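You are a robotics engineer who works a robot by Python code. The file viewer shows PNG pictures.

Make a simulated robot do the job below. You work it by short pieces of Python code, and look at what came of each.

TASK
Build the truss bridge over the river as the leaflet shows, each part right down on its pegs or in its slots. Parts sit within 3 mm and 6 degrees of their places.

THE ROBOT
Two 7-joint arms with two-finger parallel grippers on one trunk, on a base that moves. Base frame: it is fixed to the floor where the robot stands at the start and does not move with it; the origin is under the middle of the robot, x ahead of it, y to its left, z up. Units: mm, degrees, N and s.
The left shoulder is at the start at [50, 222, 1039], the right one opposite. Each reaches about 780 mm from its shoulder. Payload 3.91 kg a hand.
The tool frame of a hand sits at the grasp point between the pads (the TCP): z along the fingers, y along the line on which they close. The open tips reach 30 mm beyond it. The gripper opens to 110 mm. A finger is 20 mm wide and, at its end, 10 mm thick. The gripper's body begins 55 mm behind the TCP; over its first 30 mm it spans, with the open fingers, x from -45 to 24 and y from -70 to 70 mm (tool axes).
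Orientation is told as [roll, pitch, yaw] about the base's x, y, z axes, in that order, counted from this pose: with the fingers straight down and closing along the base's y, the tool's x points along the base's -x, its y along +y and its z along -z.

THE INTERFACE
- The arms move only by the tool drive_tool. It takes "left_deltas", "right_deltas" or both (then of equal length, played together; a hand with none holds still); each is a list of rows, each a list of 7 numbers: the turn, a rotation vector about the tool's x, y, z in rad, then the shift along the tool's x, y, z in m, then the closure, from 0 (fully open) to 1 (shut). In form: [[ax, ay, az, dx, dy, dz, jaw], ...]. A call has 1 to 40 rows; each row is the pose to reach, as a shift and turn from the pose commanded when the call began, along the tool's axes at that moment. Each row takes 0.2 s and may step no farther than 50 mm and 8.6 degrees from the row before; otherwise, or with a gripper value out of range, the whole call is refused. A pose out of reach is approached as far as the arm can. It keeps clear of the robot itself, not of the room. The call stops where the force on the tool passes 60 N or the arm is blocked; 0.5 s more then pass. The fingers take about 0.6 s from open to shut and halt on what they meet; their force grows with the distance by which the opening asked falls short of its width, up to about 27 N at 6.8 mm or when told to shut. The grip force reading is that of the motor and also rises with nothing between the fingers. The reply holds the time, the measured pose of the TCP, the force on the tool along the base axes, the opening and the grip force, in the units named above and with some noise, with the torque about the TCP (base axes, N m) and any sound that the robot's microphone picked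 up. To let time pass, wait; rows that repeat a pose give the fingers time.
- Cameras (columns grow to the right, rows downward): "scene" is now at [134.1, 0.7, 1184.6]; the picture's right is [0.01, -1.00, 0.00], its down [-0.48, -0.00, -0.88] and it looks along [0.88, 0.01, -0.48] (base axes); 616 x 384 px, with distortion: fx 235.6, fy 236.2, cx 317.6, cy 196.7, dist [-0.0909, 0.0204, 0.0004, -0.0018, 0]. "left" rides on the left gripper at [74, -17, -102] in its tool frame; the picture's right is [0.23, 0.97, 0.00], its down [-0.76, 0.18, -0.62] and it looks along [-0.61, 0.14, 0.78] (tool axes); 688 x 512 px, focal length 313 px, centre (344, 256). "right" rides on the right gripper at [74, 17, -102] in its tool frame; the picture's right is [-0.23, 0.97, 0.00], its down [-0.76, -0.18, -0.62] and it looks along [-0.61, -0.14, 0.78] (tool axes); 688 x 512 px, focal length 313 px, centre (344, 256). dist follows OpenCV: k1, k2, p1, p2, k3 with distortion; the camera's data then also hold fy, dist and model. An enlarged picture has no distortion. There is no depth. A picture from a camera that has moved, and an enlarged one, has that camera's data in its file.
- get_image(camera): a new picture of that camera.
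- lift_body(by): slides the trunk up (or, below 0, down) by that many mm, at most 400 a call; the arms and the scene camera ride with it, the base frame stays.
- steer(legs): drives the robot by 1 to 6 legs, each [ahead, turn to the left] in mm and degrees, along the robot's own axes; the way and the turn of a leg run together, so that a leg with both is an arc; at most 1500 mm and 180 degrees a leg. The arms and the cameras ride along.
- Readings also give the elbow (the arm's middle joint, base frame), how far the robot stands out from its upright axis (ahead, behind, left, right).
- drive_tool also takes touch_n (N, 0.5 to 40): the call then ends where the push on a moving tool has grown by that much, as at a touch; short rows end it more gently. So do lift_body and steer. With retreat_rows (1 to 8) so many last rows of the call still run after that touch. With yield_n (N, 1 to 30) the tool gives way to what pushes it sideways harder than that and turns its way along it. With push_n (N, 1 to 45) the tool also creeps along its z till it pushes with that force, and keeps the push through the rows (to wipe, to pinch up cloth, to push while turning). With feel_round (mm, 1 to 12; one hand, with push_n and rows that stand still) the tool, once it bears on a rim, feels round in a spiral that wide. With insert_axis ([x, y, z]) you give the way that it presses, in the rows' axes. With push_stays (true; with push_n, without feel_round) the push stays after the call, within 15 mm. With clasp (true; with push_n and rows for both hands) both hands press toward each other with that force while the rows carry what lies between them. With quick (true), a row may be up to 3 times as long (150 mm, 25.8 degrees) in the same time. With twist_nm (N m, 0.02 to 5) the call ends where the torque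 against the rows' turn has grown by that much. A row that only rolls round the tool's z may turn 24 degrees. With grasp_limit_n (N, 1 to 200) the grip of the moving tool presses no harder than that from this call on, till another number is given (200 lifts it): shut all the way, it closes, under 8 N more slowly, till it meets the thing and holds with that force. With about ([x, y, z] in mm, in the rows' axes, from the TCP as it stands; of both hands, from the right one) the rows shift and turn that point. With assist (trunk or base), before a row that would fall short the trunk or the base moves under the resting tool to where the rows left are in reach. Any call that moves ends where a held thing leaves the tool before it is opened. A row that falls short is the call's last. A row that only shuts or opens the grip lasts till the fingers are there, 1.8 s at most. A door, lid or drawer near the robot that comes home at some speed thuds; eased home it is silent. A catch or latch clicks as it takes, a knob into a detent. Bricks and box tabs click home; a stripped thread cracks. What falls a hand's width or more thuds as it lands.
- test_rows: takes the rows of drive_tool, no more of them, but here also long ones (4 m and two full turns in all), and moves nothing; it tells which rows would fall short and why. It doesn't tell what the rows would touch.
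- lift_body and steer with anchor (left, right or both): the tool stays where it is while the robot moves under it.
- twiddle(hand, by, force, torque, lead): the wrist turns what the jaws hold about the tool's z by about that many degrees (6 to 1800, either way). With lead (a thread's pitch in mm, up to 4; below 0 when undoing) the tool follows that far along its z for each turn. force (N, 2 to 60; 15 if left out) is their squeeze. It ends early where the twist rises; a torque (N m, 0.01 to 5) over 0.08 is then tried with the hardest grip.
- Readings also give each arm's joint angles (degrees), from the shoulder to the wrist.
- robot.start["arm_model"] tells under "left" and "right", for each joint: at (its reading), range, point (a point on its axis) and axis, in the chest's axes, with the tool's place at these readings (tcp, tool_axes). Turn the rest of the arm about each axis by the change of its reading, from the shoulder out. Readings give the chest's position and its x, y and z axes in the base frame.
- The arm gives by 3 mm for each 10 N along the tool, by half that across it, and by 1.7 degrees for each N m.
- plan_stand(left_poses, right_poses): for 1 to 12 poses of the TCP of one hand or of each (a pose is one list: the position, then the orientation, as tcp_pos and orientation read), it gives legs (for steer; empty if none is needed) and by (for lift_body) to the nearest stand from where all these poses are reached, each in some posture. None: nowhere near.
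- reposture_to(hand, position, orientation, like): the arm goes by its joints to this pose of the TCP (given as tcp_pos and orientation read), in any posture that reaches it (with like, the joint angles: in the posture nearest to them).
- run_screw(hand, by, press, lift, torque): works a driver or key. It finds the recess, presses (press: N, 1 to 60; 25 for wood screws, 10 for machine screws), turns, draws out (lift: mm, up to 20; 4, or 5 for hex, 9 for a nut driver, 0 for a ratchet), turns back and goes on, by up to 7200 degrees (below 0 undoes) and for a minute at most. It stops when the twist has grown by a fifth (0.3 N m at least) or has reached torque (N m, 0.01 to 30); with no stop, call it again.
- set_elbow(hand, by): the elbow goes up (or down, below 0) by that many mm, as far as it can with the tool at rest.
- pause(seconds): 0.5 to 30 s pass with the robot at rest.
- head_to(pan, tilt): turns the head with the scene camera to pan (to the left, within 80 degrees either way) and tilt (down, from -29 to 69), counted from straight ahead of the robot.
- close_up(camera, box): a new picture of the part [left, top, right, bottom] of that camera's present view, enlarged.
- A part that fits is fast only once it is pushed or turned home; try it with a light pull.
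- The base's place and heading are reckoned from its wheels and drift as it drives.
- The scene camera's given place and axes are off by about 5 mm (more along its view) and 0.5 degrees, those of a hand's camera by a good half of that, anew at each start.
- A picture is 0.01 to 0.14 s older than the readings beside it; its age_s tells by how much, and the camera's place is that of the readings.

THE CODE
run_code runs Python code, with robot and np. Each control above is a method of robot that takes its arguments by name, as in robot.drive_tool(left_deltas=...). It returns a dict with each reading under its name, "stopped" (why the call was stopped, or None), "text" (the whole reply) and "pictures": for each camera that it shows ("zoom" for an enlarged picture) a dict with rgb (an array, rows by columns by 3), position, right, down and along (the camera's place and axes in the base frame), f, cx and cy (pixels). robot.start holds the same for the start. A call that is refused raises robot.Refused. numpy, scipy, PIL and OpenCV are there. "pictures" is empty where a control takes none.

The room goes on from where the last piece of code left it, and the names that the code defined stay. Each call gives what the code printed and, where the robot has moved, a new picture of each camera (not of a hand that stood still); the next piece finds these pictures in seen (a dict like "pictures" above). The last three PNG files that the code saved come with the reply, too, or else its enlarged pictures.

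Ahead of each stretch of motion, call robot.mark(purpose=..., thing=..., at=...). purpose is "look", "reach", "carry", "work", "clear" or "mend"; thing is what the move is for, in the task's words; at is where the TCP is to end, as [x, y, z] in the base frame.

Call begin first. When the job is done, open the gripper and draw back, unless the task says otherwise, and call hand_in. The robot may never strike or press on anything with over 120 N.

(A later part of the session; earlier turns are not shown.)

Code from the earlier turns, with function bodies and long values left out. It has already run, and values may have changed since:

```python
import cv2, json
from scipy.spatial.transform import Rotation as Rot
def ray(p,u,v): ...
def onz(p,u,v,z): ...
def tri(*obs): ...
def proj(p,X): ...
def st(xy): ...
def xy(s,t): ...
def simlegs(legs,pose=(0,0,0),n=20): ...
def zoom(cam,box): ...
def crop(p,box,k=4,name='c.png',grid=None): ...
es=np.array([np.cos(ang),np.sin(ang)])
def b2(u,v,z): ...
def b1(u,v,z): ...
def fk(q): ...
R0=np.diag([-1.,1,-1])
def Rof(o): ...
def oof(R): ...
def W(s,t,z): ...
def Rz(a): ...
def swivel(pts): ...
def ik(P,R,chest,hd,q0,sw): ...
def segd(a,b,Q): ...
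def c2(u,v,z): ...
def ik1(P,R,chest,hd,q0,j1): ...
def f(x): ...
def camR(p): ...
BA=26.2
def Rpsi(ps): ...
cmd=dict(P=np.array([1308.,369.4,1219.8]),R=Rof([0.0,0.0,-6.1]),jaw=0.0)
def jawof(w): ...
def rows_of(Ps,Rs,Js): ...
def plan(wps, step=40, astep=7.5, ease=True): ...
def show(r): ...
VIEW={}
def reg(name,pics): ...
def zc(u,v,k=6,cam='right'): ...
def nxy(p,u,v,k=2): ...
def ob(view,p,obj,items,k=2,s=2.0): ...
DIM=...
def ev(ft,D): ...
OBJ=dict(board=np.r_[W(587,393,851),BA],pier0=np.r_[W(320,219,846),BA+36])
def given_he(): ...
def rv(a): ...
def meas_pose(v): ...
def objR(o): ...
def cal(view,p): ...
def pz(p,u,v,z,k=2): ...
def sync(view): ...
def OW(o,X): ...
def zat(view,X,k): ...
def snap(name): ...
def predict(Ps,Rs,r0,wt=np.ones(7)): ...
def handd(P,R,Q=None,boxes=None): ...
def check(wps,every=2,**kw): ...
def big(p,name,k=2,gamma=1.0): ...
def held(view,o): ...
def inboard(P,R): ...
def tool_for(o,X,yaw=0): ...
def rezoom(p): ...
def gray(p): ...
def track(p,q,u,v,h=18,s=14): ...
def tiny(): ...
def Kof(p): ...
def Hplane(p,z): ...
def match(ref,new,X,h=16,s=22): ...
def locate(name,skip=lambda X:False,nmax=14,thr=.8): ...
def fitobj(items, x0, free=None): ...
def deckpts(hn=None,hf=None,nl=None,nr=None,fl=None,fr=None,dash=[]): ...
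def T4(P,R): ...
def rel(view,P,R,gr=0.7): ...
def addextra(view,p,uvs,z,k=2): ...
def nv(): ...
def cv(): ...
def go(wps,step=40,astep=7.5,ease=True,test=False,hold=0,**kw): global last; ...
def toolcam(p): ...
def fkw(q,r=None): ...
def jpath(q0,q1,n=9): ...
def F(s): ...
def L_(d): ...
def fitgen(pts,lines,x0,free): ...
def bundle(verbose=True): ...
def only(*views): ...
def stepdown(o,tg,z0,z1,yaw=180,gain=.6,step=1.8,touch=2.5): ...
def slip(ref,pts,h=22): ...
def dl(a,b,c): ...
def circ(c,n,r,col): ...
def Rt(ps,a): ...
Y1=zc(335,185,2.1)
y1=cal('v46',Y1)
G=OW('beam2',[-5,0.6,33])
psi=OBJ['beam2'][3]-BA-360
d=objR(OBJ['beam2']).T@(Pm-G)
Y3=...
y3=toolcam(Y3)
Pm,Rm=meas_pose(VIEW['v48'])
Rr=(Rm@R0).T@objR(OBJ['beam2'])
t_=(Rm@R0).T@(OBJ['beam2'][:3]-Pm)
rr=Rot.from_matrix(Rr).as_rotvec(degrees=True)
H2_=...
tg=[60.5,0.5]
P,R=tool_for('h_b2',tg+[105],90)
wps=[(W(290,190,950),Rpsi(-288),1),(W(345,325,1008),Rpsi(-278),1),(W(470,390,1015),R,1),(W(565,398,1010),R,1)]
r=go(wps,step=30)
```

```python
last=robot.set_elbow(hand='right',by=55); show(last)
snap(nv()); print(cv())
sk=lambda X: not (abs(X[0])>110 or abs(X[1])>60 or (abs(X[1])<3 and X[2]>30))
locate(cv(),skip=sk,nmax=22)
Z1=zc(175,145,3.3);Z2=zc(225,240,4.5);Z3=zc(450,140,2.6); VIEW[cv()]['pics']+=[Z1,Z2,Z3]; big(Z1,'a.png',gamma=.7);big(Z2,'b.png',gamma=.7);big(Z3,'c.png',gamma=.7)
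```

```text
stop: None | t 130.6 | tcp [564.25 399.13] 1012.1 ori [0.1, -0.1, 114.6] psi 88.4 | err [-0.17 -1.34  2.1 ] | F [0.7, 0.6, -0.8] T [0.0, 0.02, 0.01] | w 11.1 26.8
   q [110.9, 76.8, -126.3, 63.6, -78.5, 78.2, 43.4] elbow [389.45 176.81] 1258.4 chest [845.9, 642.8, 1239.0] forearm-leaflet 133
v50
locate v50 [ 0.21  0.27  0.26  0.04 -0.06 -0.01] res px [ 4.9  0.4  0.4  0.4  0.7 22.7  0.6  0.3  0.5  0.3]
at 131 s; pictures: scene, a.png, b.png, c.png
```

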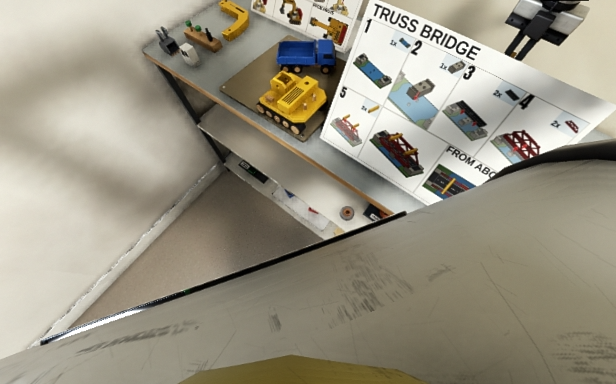

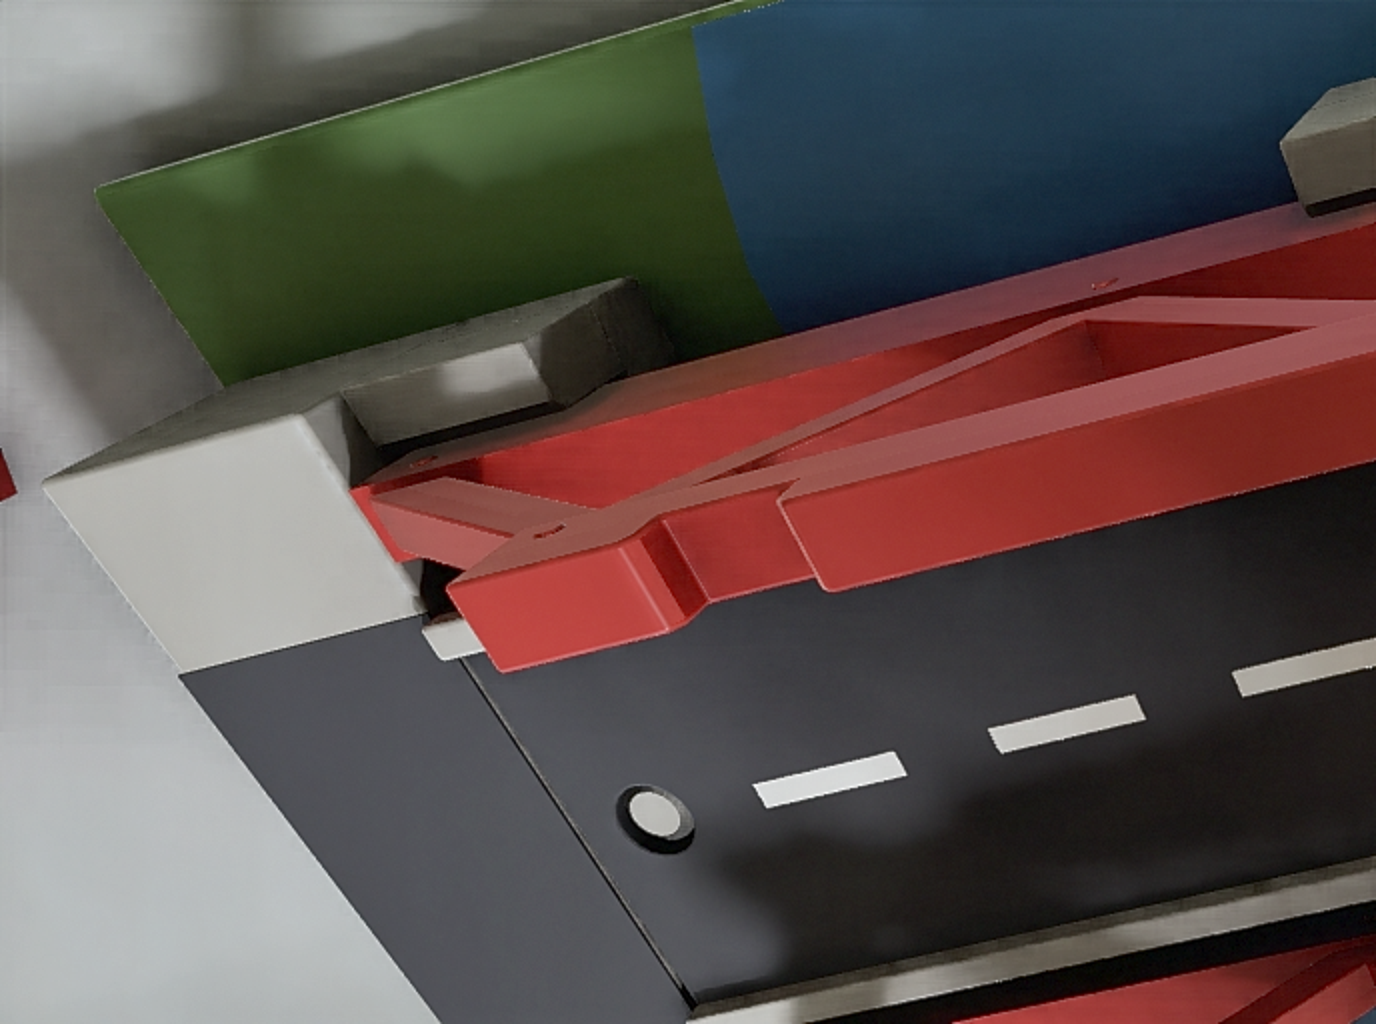

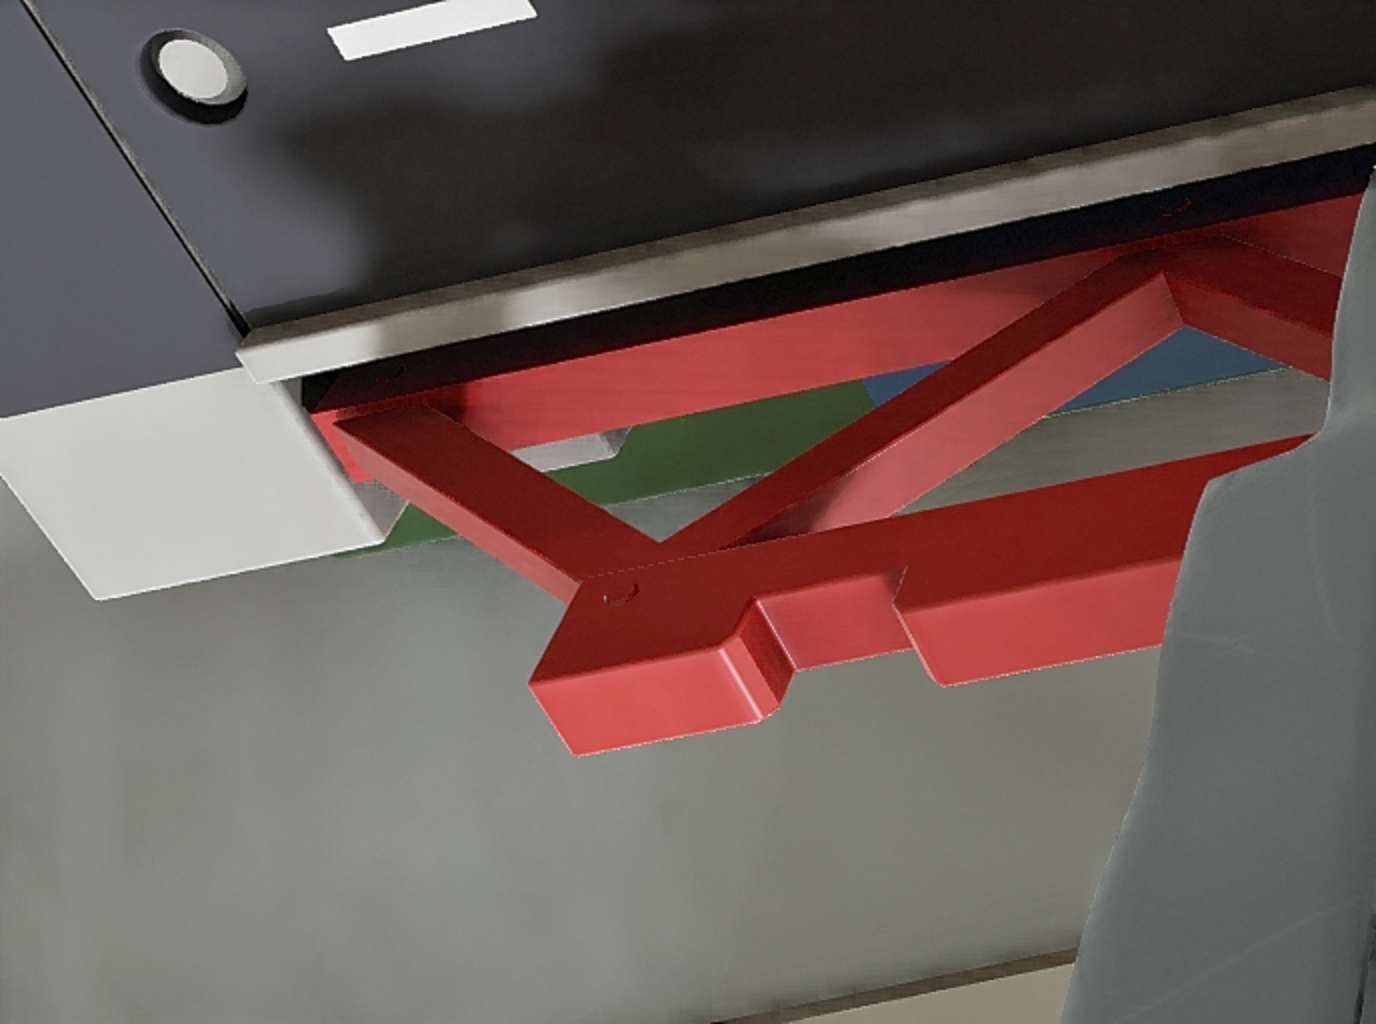

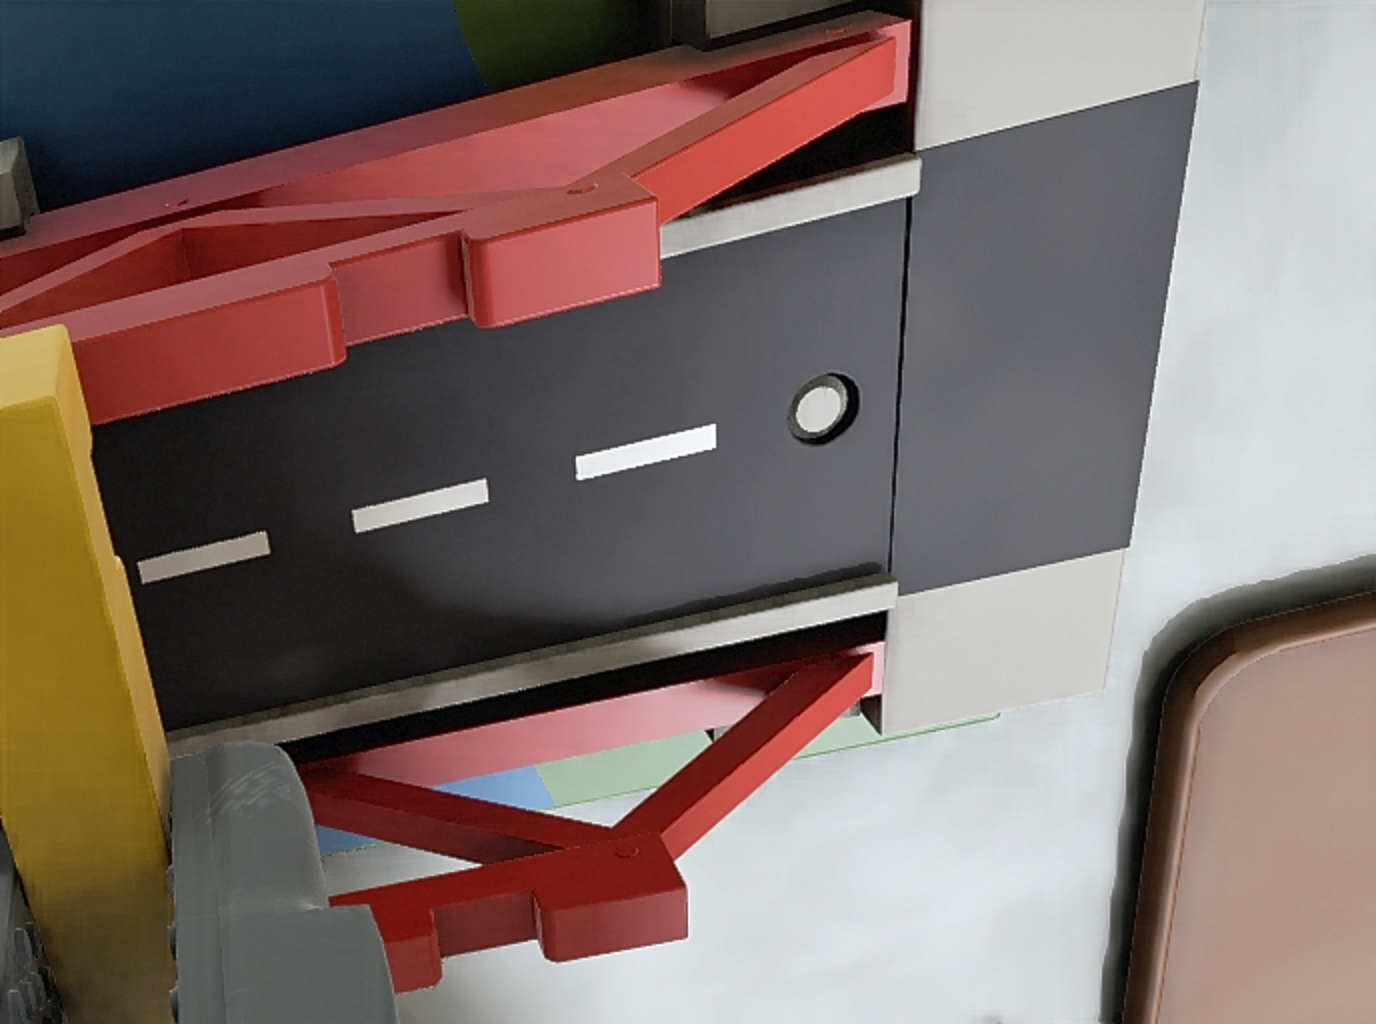

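```python
ob('v50',Z1,'board',L_({'xp,0,Hp':(654,814),'xo,-wr,H2':(178,677),'L,-Wd,0':(94,187),'xo,-wa,H2-.3':(41,482),'xl,-wa,0':(631,277)}),s=2.5)
ob('v50',Z3,'board',L_({'-xp,0,Hp':(820,409),'-xo,-wr,H2':(1199,80),'-xo,wr,H2':(1130,545),'-xo,wa,H2-.3':(1106,688),'-L,Wd,0':(1000,718)}),s=2.5)
ob('v50',Z2,'board',L_({'xo,wa,H2-.3':(97,601)}),s=3)
OBJ['pB']=np.r_[OW('board',[1,-37.7,14]),OBJ['board'][3],0,0]; OBJ['pA']=np.r_[OW('board',[0,38,14]),OBJ['board'][3],0,0]
ob('v50',Z1,'pB',L_({'te,-tw,tz':(446,587),'te,tw,tz':(501,674),'no,-tw,tz':(619,545),'no,tw,tz':(668,634),'ni,tw,tz':(833,594),'tl,-tw,tb':(349,489),'no-1.2,-tw,nz':(664,518),'no-1.2,tw,nz':(711,602)}),s=3)
ob('v50',Z3,'pB',L_({'-te,-tw,tz':(658,196),'-te,tw,tz':(661,286),'-no,tw,tz':(486,329),'-ni,tw,tz':(336,366),'-tl,-tw,tb':(911,18),'-tl,tw,tb':(908,100)}),s=3)
ob('v50',Z2,'pA',L_({'te,-tw,tz':(527,684),'te,tw,tz':(576,758),'no,-tw,tz':(721,647),'no,tw,tz':(760,723),'ni,tw,tz':(945,687),'te,-tw,tz0':(583,578),'tl,-tw,tb':(308,414),'no-1.2,-tw,nz':(756,597),'no-1.2,tw,nz':(796,671)}),s=3)
ob('v50',Z3,'pA',L_({'-te,-tw,tz':(687,885),'-te,tw,tz':(687,938),'-te,-tw,tz0':(658,831),'-tl,-tw,tb':(884,642)}),s=3)
bundle(False)
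for o in ('pB','pA'):
    print(o,inboard(OBJ[o][:3],objR(OBJ[o])))
    for x in (59.85,-59.85): print('   notch floor',inboard(OW(o,[x,0,DIM['nz']]),np.eye(3))[0])
Y4,d=slip(Y3,[(300,110),(290,125)],h=25); tiny()
```

```text
rms 0.49 HE [-2.63  0.84  5.23 -0.1   0.02 -0.02] sd [0.22 0.18 0.39 0.04 0.04 0.05] th [ 71.5   17.75 -97.14]
  bad ('v1', 'board', ('-xo', 'wa', 'H2-.3')) [-2.    1.13]
  bad ('v50', 'board', ('L', '-Wd', 0)) [-1.02  2.01]
pB (array([  0.26, -38.02,  14.12]), array([-0.18, -0.03, -0.01]))
   notch floor [ 60.08 -37.81  82.82]
   notch floor [-59.62 -37.8   82.76]
pA (array([-0.65, 37.84, 14.12]), array([-0.14, -0.32, -0.17]))
   notch floor [58.82 37.83 83.12]
   notch floor [-60.88  38.19  82.46]
in hand [[11.4, -6.71, 0.8], [0.81, -4.95, 0.56]]
at 131 s; pictures: t.png
```

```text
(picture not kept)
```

```python
tg=[59.8,0.1]; YAW=90.7
P,R=tool_for('h_b2',tg+[99],YAW); P[2]-=1
r=go([(P+np.r_[-22*es,16],R,1),(P,R,1)],step=18,hold=1); snap(nv()); print(cv())
Y4=rezoom(Y1); Z4=zc(300,115,2.6); Z5=zc(160,160,2.2); Z6=zc(520,140,2.0); VIEW[cv()]['pics']+=[Y4,Z4,Z5,Z6]; big(Y4,'a.png',gamma=.7);big(Z5,'b.png',gamma=.7);big(Z6,'c.png',gamma=.7)
```

```text
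stop: None | t 132.5 | tcp [649.82 401.22] 981.8 ori [0.0, 0.1, 115.2] psi 89.0 | err [ 0.2  -1.4   0.42] | F [0.8, -0.1, -0.3] T [0.04, -0.02, -0.02] | w 11.1 27.4
   q [98.5, 61.7, -123.5, 52.2, -70.3, 72.3, 45.0] elbow [470.69 187.47] 1252.3 chest [845.9, 642.7, 1239.0] forearm-leaflet 125
    ["right joints allow a turn about the tool's z of: [130.0, -210.0]"]
v51
at 133 s; pictures: scene, right, a.png, b.png, c.png
```

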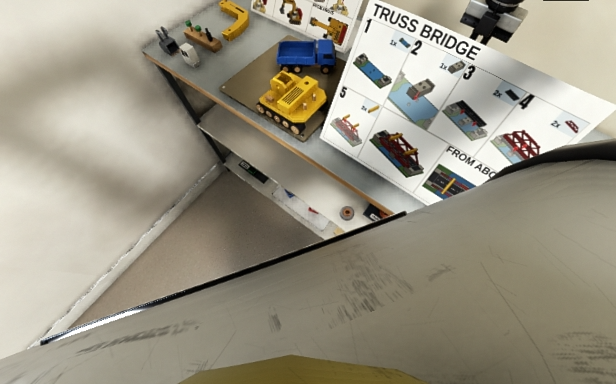

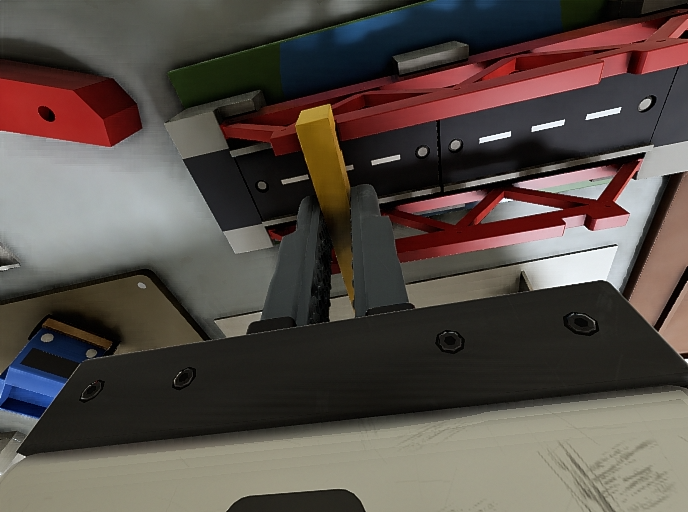

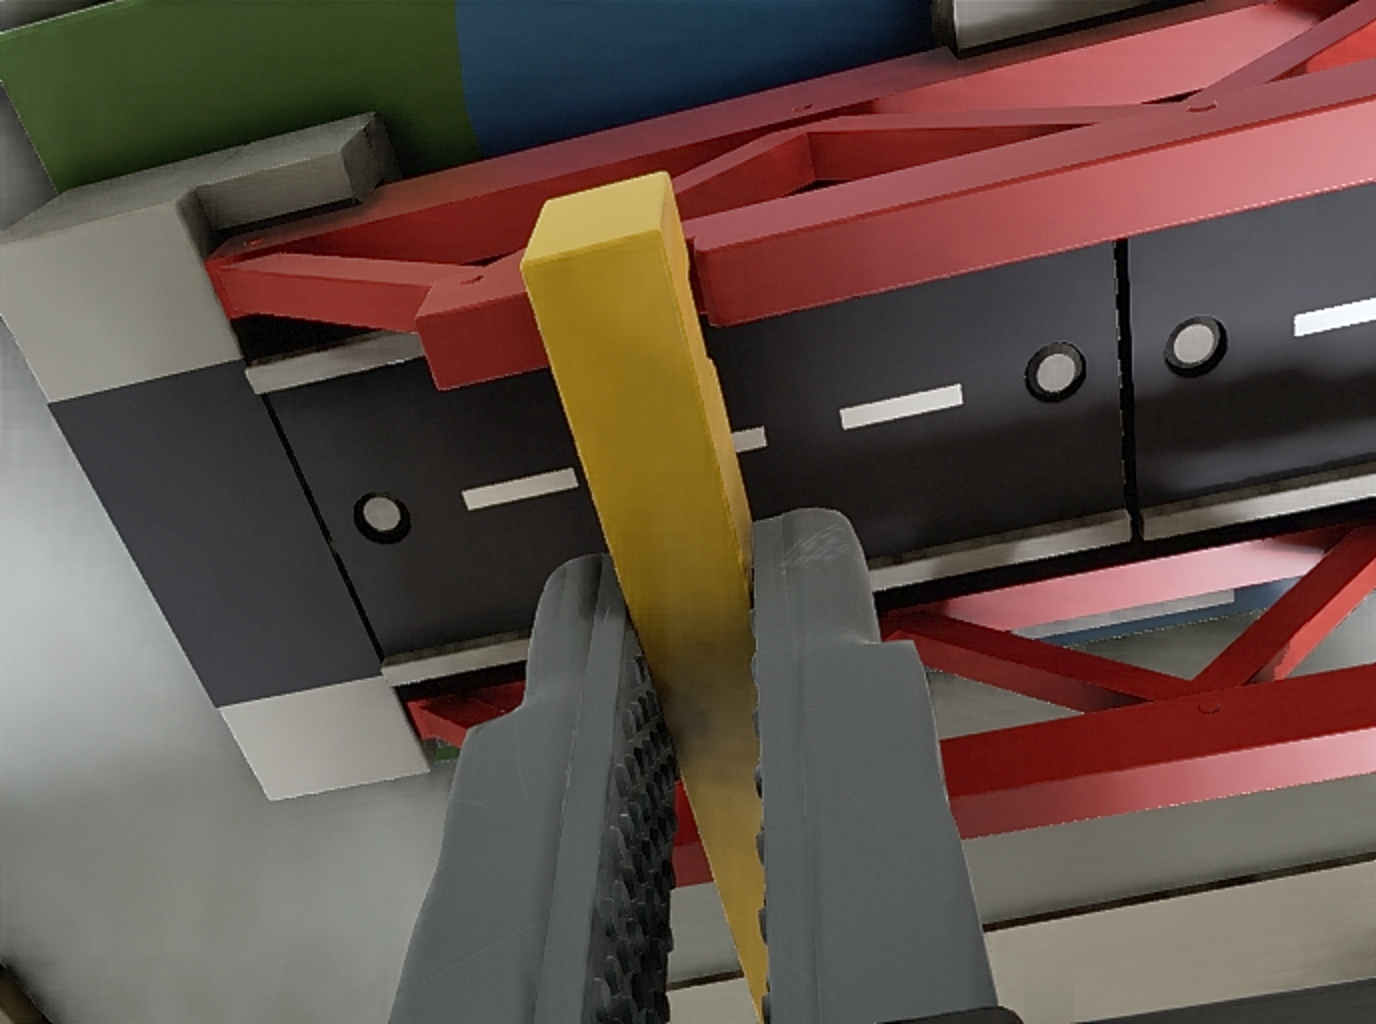

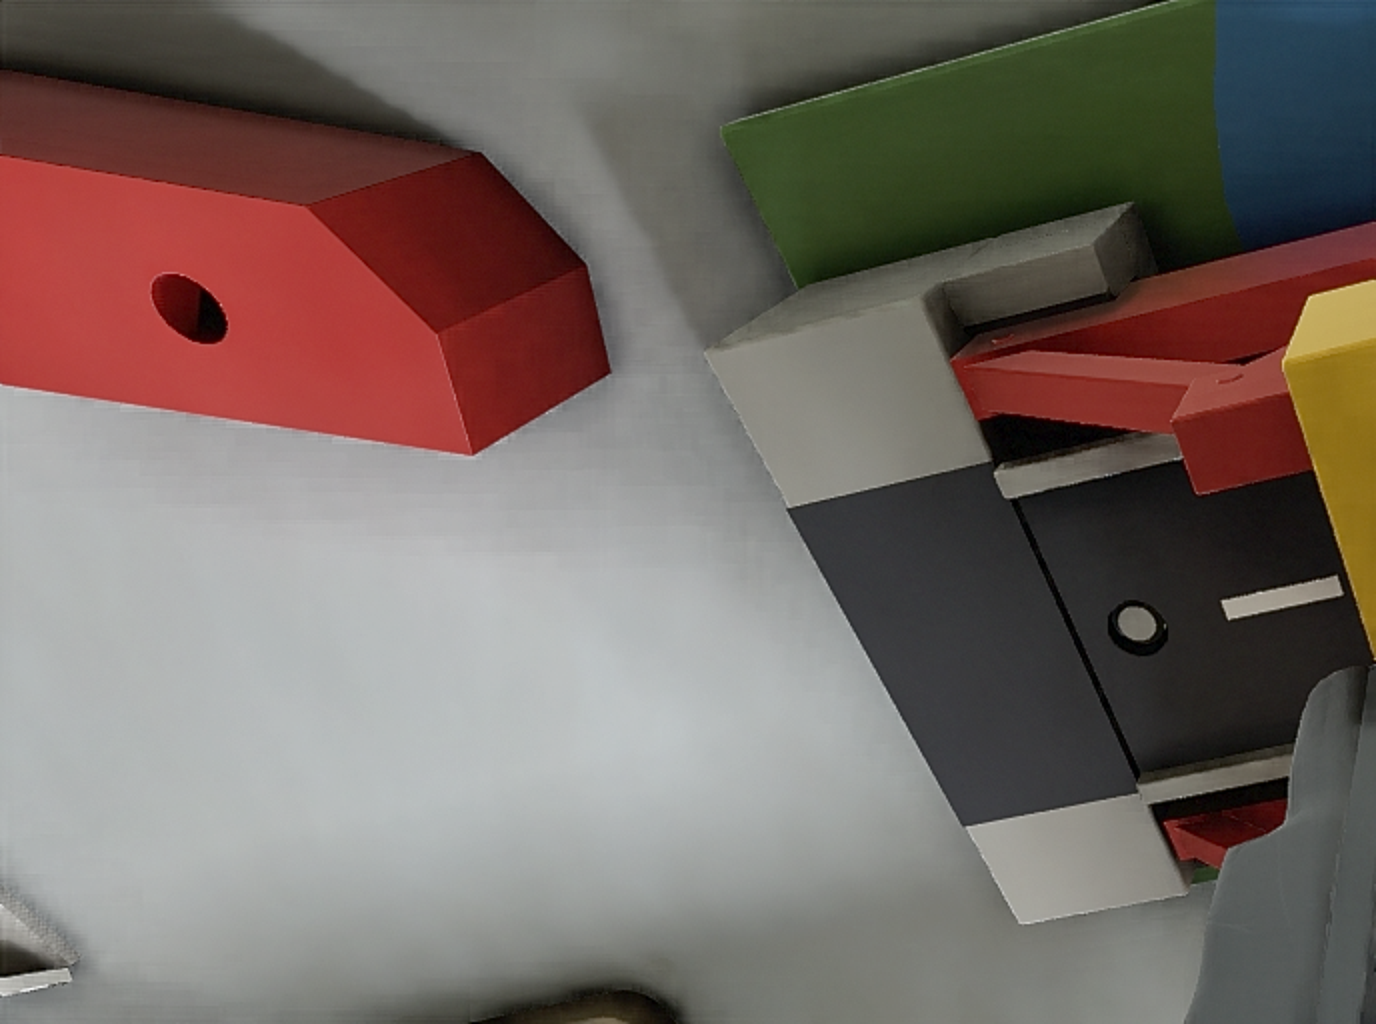

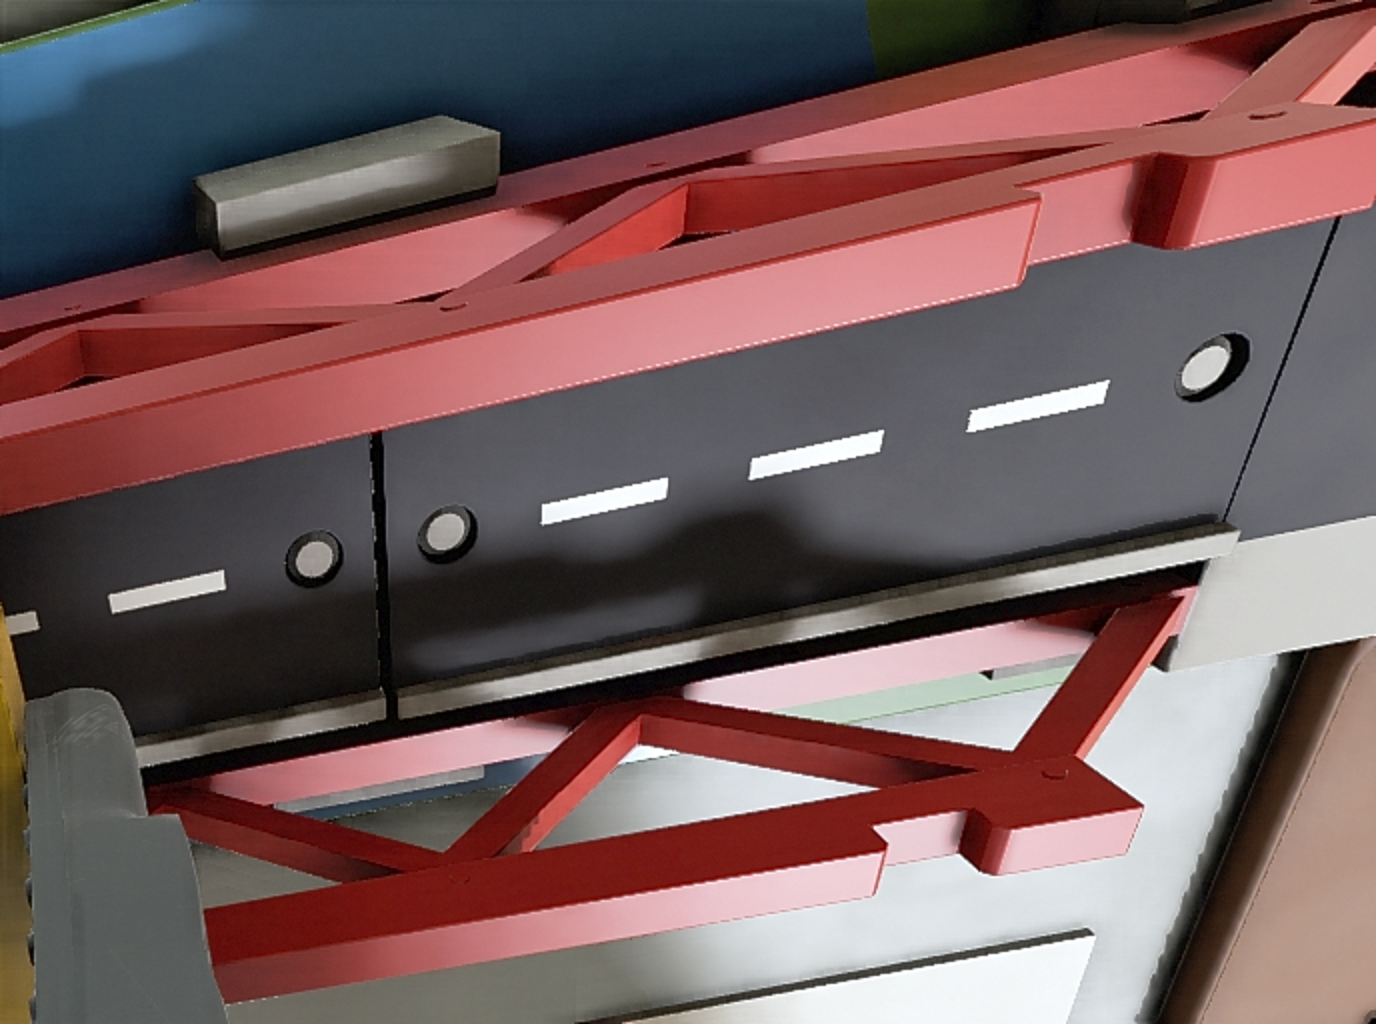

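```python
DIM.update(px3=-.3,py3=.5)
ob('v51',Y4,'board',L_({'xp,0,Hp':(381,512),'xo,-wr,H2':(48,404),'xo,wr,H2':(217,709),'xo,wa,H2-.3':(271,801),'pp+px3,py3,Hp':(1058,369),'-pp+px3,py3,Hp':(1193,344)}),s=2.)
ob('v51',Y4,'pB',L_({'te,-tw,tz':(414,320),'te,tw,tz':(437,391),'ni,tw,tz':(719,327),'ni,-tw,tz':(707,251)}),s=2.5)
ob('v51',Z6,'board',L_({'-xp,0,Hp':(1206,366)}),s=2.)
ob('v51',Z6,'pB',L_({'-ni,tw,tz':(1020,285),'-no,tw,tz':(1188,247)}),s=2.5)
ob('v51',Z6,'pA',L_({'-te,-tw,tz':(1145,805),'-te,tw,tz':(1129,851),'-te,-tw,tz0':(1086,756),'-ni,tw,tz':(873,895),'-no,tw,tz':(1000,874)}),s=2.5)
ob('v51',Z6,'pt',[('foot',(1094,937))],s=2.5)
bundle(False)
def notches():
    for o in ('pB','pA'):
        print(o,inboard(OBJ[o][:3],objR(OBJ[o])),[inboard(OW(o,[x,0,DIM['nz']]),np.eye(3))[0] for x in (59.85,-59.85)])
notches(); print(inboard(*held('v51','h_b2')))
addextra('v51',Y4,[(465,501),(842,419),(961,394)],35.7); addextra('v51',Z6,[(542,514),(667,488),(750,469),(882,440),(969,422),(1107,391)],35.7)
```

```text
rms 0.53 HE [-2.65  0.89  5.27 -0.09  0.01 -0.01] sd [0.21 0.17 0.38 0.04 0.04 0.05] th [ 71.49  17.79 -97.11]
  bad ('v1', 'board', ('-xo', 'wa', 'H2-.3')) [-1.96  1.19]
  bad ('v50', 'board', ('L', '-Wd', 0)) [-1.01  1.99]
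  bad ('v51', 'pA', ('-te', '-tw', 'tz0')) [-2.89 -1.07]
pB (array([  0.44, -38.03,  13.77]), array([-0.17,  0.06,  0.03])) [array([ 60.36, -37.79,  82.38]), array([-59.34, -37.85,  82.5 ])]
pA (array([-0.66, 37.7 , 13.96]), array([-0.27, -0.15, -0.05])) [array([59.02, 37.96, 82.78]), array([-60.68,  38.07,  82.47])]
(array([59.24, -1.04, 98.06]), array([-0.21,  0.23, 90.44]))
[102.22   0.73  35.7 ]
[41.86  0.44 35.7 ]
[23.81  0.48 35.7 ]
[-24.6   0.8  35.7]
[-42.79   0.88  35.7 ]
[-54.58   0.67  35.7 ]
[-72.93   0.53  35.7 ]
[-84.79   0.6   35.7 ]
[-103.1     0.36   35.7 ]
at 133 s; pictures: none, as the robot has not moved
```

```python
tg=[59.75,0.1]; sk=only('v51')
def beamcorners(p):
    a=p['rgb'].astype(float); m=((a[...,0]>1.6*a[...,2]+8)&(a[...,1]>.55*a[...,0])&(a[...,0]>a[...,1])).astype(np.uint8); m[:60]=0;m[260:]=0;m[:,:230]=0;m[:,400:]=0
    n,l,s,_=cv2.connectedComponentsWithStats(cv2.morphologyEx(m,cv2.MORPH_OPEN,np.ones((3,3)))); v,u=np.nonzero(l==1+s[1:,4].argmax()); return v.min(),u.min(),round(u.mean(),1),round(v.mean(),1)
print(beamcorners(Y4))
r,e=stepdown('h_b2',tg,95,91.3,yaw=90,gain=.85,step=2.5)
if not r['stopped'] and np.abs(e[0][:2]-tg).max()<1.0:
    r,e=stepdown('h_b2',tg,90,85,yaw=90,gain=.5); print(beamcorners(rezoom(Y1)))
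    if not r['stopped'] and np.abs(e[0][:2]-tg).max()<1.0:
        r,e=stepdown('h_b2',tg,83.8,74,yaw=90,gain=.5,touch=4)
q=rezoom(Y1); print(beamcorners(q)); big(q,'a.png',gamma=.7)
```

```text
(np.int64(86), np.int64(260), np.float64(315.8), np.float64(176.7))
stop: None | t 133.6 | tcp [651.3  400.94] 974.0 ori [0.0, 0.1, 115.2] psi 89.0 | err [ 1.4  -1.56 -0.62] | F [0.3, 0.6, 0.2] T [-0.01, 0.04, 0.0] | w 11.1 27.1
   q [97.6, 61.5, -123.4, 52.2, -70.1, 71.4, 45.1] elbow [472.31 188.49] 1248.3 chest [846.0, 642.7, 1239.0] forearm-leaflet 120
    ["right joints allow a turn about the tool's z of: [130.0, -210.0]"]
locate v52 [-0.69  0.52  0.26  0.03 -0.03 -0.06] res px [0.2 0.2 0.  0.1 0.4 0.1 0.3 0.2 0.2 0.1 0.2 0.1 0.3 0.2 0.4 0.5]
(array([60.48,  0.19, 91.52]), array([-0.22,  0.14, 90.46]))
stop: None | t 134.9 | tcp [651.2  400.68] 968.1 ori [0.0, 0.1, 115.2] psi 89.0 | err [ 1.52 -1.17  0.  ] | F [0.4, 0.4, -0.6] T [0.02, 0.02, 0.04] | w 11.1 26.7
   q [96.3, 61.1, -123.2, 51.5, -69.6, 70.6, 44.7] elbow [475.08 189.41] 1240.8 chest [846.1, 642.7, 1239.0] forearm-leaflet 114
    ["right joints allow a turn about the tool's z of: [130.0, -210.0]"]
locate v53 [-0.29 -0.   -0.74  0.01  0.   -0.05] res px [0.2 0.2 0.1 0.1 0.1 0.2 0.5 0.2 0.2 0.3 0.2 0.5 0.2 0.1 0.2 0.1]
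(array([61.17, -0.  , 84.29]), array([-0.22,  0.13, 90.49]))
(np.int64(86), np.int64(260), np.float64(315.7), np.float64(176.7))
(np.int64(86), np.int64(260), np.float64(315.7), np.float64(176.7))
at 135 s; pictures: scene, right, a.png
```

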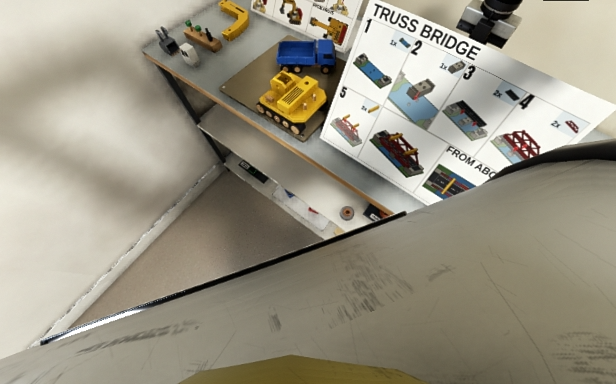

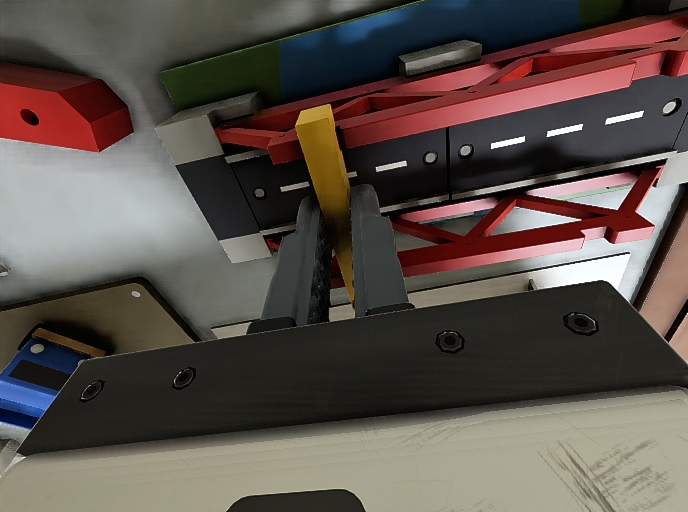

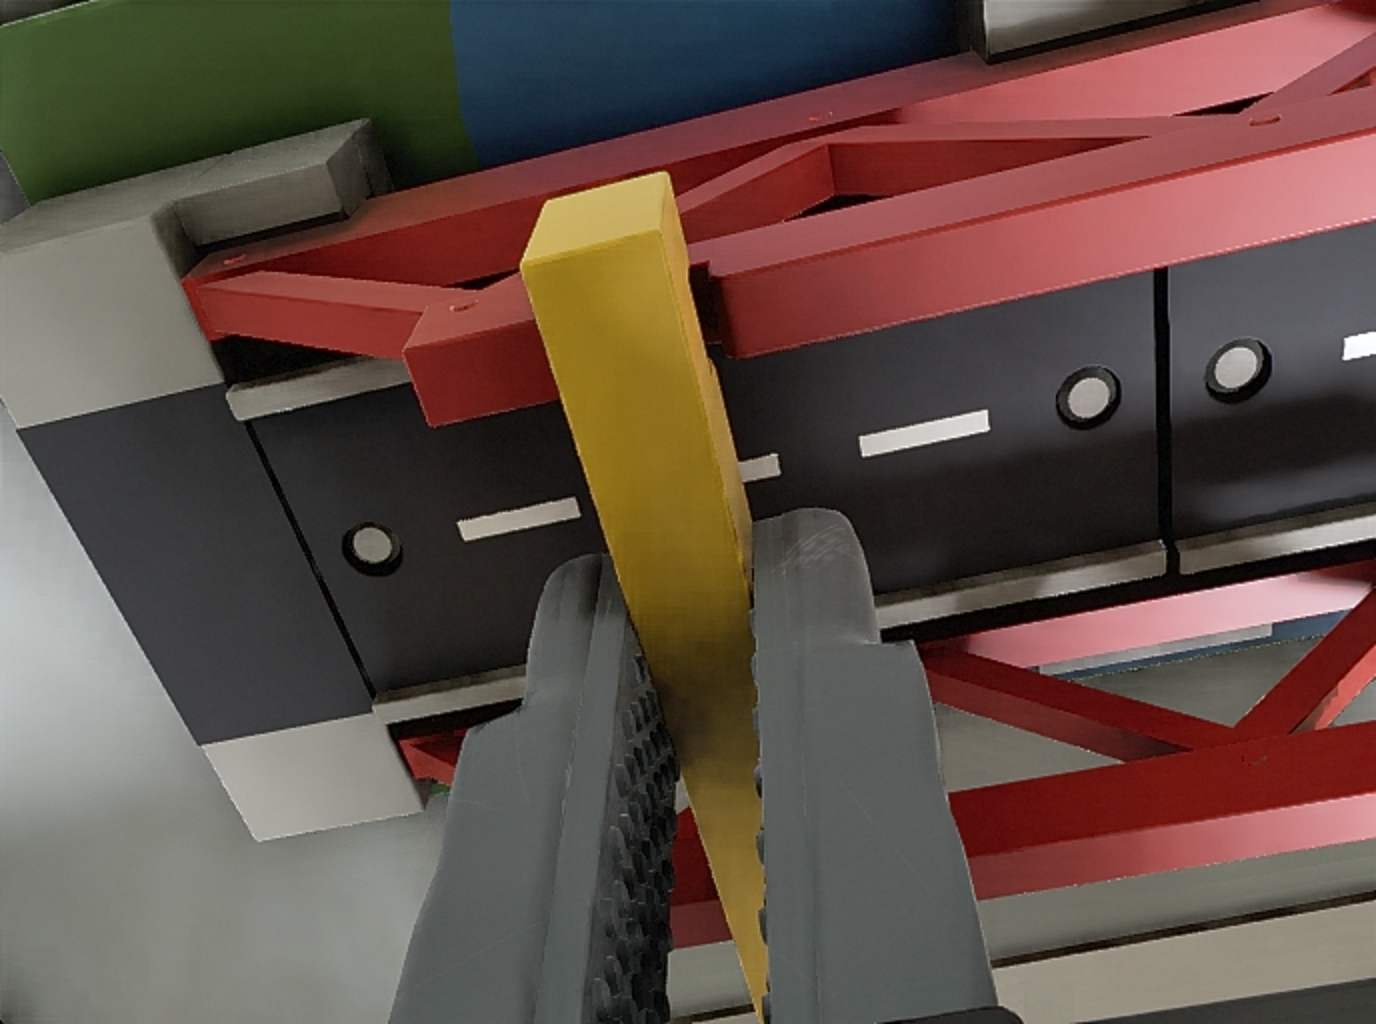

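```python
tg=[60.0,0.1]
r,e=stepdown('h_b2',tg,83.3,74,yaw=90,gain=.9,touch=4)
q=rezoom(Y1); print(beamcorners(q)); big(q,'a.png',gamma=.7)
```

```text
stop: stopped in row 6 (right hand): the force on the tool changed by as much as was asked; the commanded pose now lies on the row's line, as far along as the tool got | t 136.9 | tcp [648.28 398.68] 961.6 ori [0.0, 0.1, 115.2] psi 89.0 | err [-0.99 -0.32 -0.  ] | F [-1.2, -0.1, 0.7] T [0.04, 0.0, 0.01] | w 11.1 27.5
   q [95.3, 61.1, -123.0, 51.5, -69.4, 69.8, 44.6] elbow [474.32 189.15] 1244.1 chest [845.9, 642.8, 1239.0] forearm-leaflet 114
    ["right joints allow a turn about the tool's z of: [130.0, -210.0]", "stopped in row 6 (right hand): the force on the tool changed by as much as was asked; the commanded pose now lies on the row's line, as far along as the tool got"]
locate v54 [ 0.69 -0.21 -0.33  0.01  0.   -0.03] res px [0.1 0.1 0.1 0.3 0.2 0.1 0.1 0.1 0.5 0.2 0.4 0.6 0.  0.2 0.1 0.5]
(array([59.46,  0.75, 77.67]), array([-0.2 ,  0.16, 90.47]))
(np.int64(86), np.int64(260), np.float64(315.5), np.float64(176.7))
at 137 s; pictures: scene, right, a.png
```

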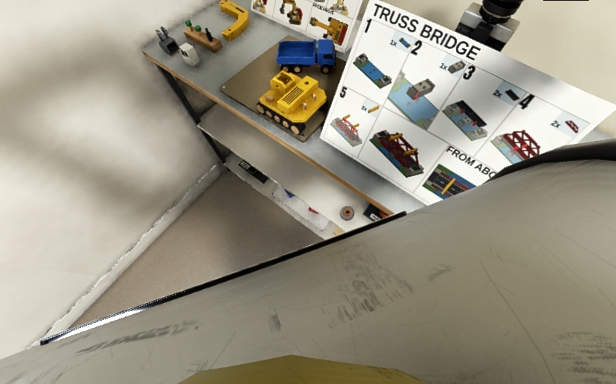

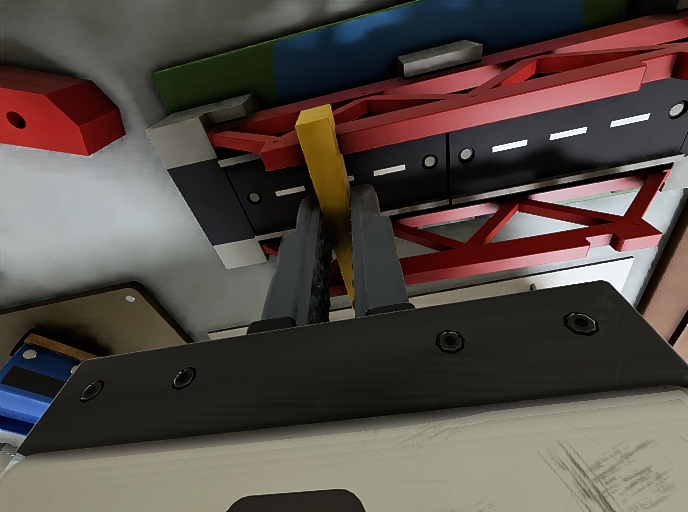

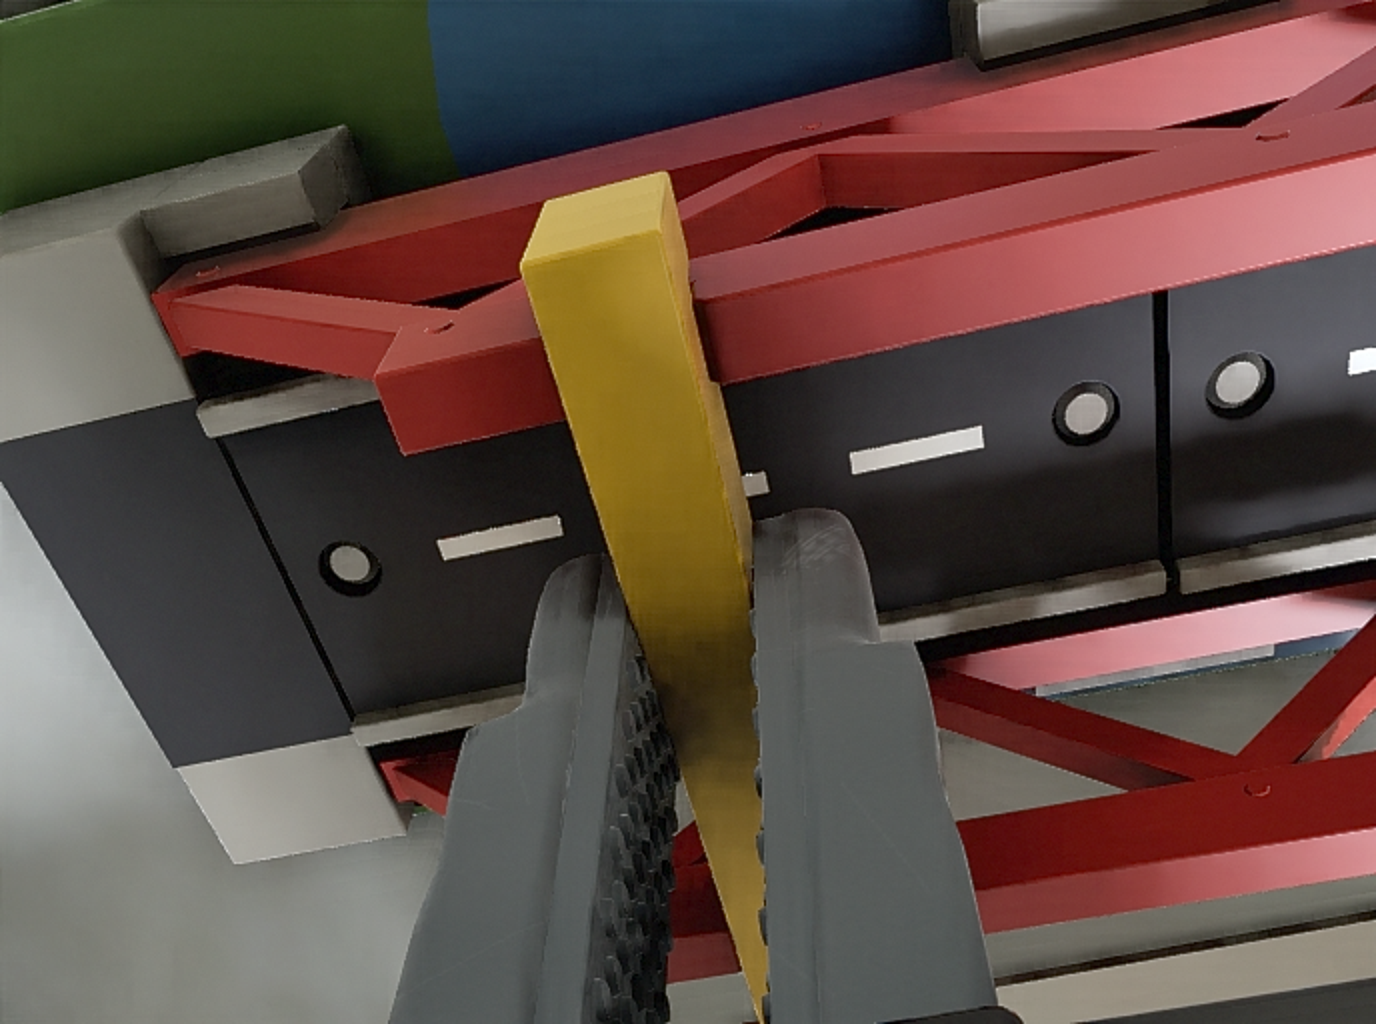

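```python
Pp=cmd['P'].copy(); Rp=cmd['R'].copy()
robot.mark(purpose='clear',thing='the first cross beam',at=list(Pp+[0,0,40]))
r=go([(Pp-[0,0,.6],Rp,jawof(30))],ease=False)
q=rezoom(Y1); big(q,'b.png',gamma=.7)
G=OW('beam1',[0,0,33]); psi=OBJ['beam1'][3]-BA-360
wps=[(Pp+[0,0,36],Rp,jawof(30)),(W(540,390,1012),Rpsi(-269),jawof(30)),(W(340,320,1003),Rpsi(-265),jawof(28)),(W(235,195,955),Rpsi(-261),jawof(26)),(G+[0,0,33],Rpsi(psi),jawof(24))]
check(wps,every=5,step=36); go(wps,test=True,step=36)
robot.mark(purpose='reach',thing='the second cross beam',at=list(G))
r=go(wps,step=36,hold=1); snap(nv()); print(cv())
Y5=rezoom(Y1); VIEW[cv()]['pics'].append(Y5); big(Y5,'a.png',gamma=.9)
```

```text
stop: None | t 137.4 | tcp [649.45 399.7 ] 958.7 ori [0.0, 0.1, 115.2] psi 89.0 | err [ 0.51 -0.72 -2.3 ] | F [1.1, 0.1, -0.3] T [-0.01, -0.02, 0.02] | w 30.2 0.1
   q [95.1, 61.1, -123.0, 51.4, -69.4, 69.7, 44.6] elbow [474.32 189.15] 1244.1 chest [846.0, 642.7, 1239.0] forearm-leaflet 114
    ["right joints allow a turn about the tool's z of: [130.0, -210.0]"]
[649. 399.] 983.0 [  99.   62. -123.   53.  -71.   73.   45.] elbow [469. 188.] 1252.0 upper/fore/hand [136. 125. 159.]
[492. 381.] 1011.0 [ 116.   92. -122.   74.  -89.   84.   38.] elbow [325. 148.] 1232.0 upper/fore/hand [155. 115. 138.]
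[330. 313.] 1002.0 [ 114.  122. -106.   88. -103.   94.   19.] elbow [228.  44.] 1176.0 upper/fore/hand [240. 141.  68.]
[229. 178.] 948.0 [  81.  145. -111.  104.  -89.   63.    6.] elbow [180. -76.] 1266.0 upper/fore/hand [324. 189. 115.]
[212.  97.] 910.0 [  63.  145. -126.  111.  -82.   34.    2.] elbow [197. -68.] 1336.0 upper/fore/hand [328. 220. 132.]
min [136. 113.  64.]
19 every row is in reach
stop: None | t 141.7 | tcp [213.99  97.61] 910.8 ori [0.2, -0.1, 126.6] psi 100.4 | err [2.17 0.88 0.48] | F [0.3, -1.1, 0.1] T [0.02, 0.02, -0.03] | w 24.3 0.0
   q [66.0, 146.6, -125.8, 111.9, -85.8, 37.7, 3.7] elbow [194.19 -76.42] 1328.1 chest [846.4, 642.5, 1240.7] forearm-leaflet 218
    ["right joints allow a turn about the tool's z of: [290.0, -170.0]"]
v55
at 142 s; pictures: scene, right, b.png, a.png
```

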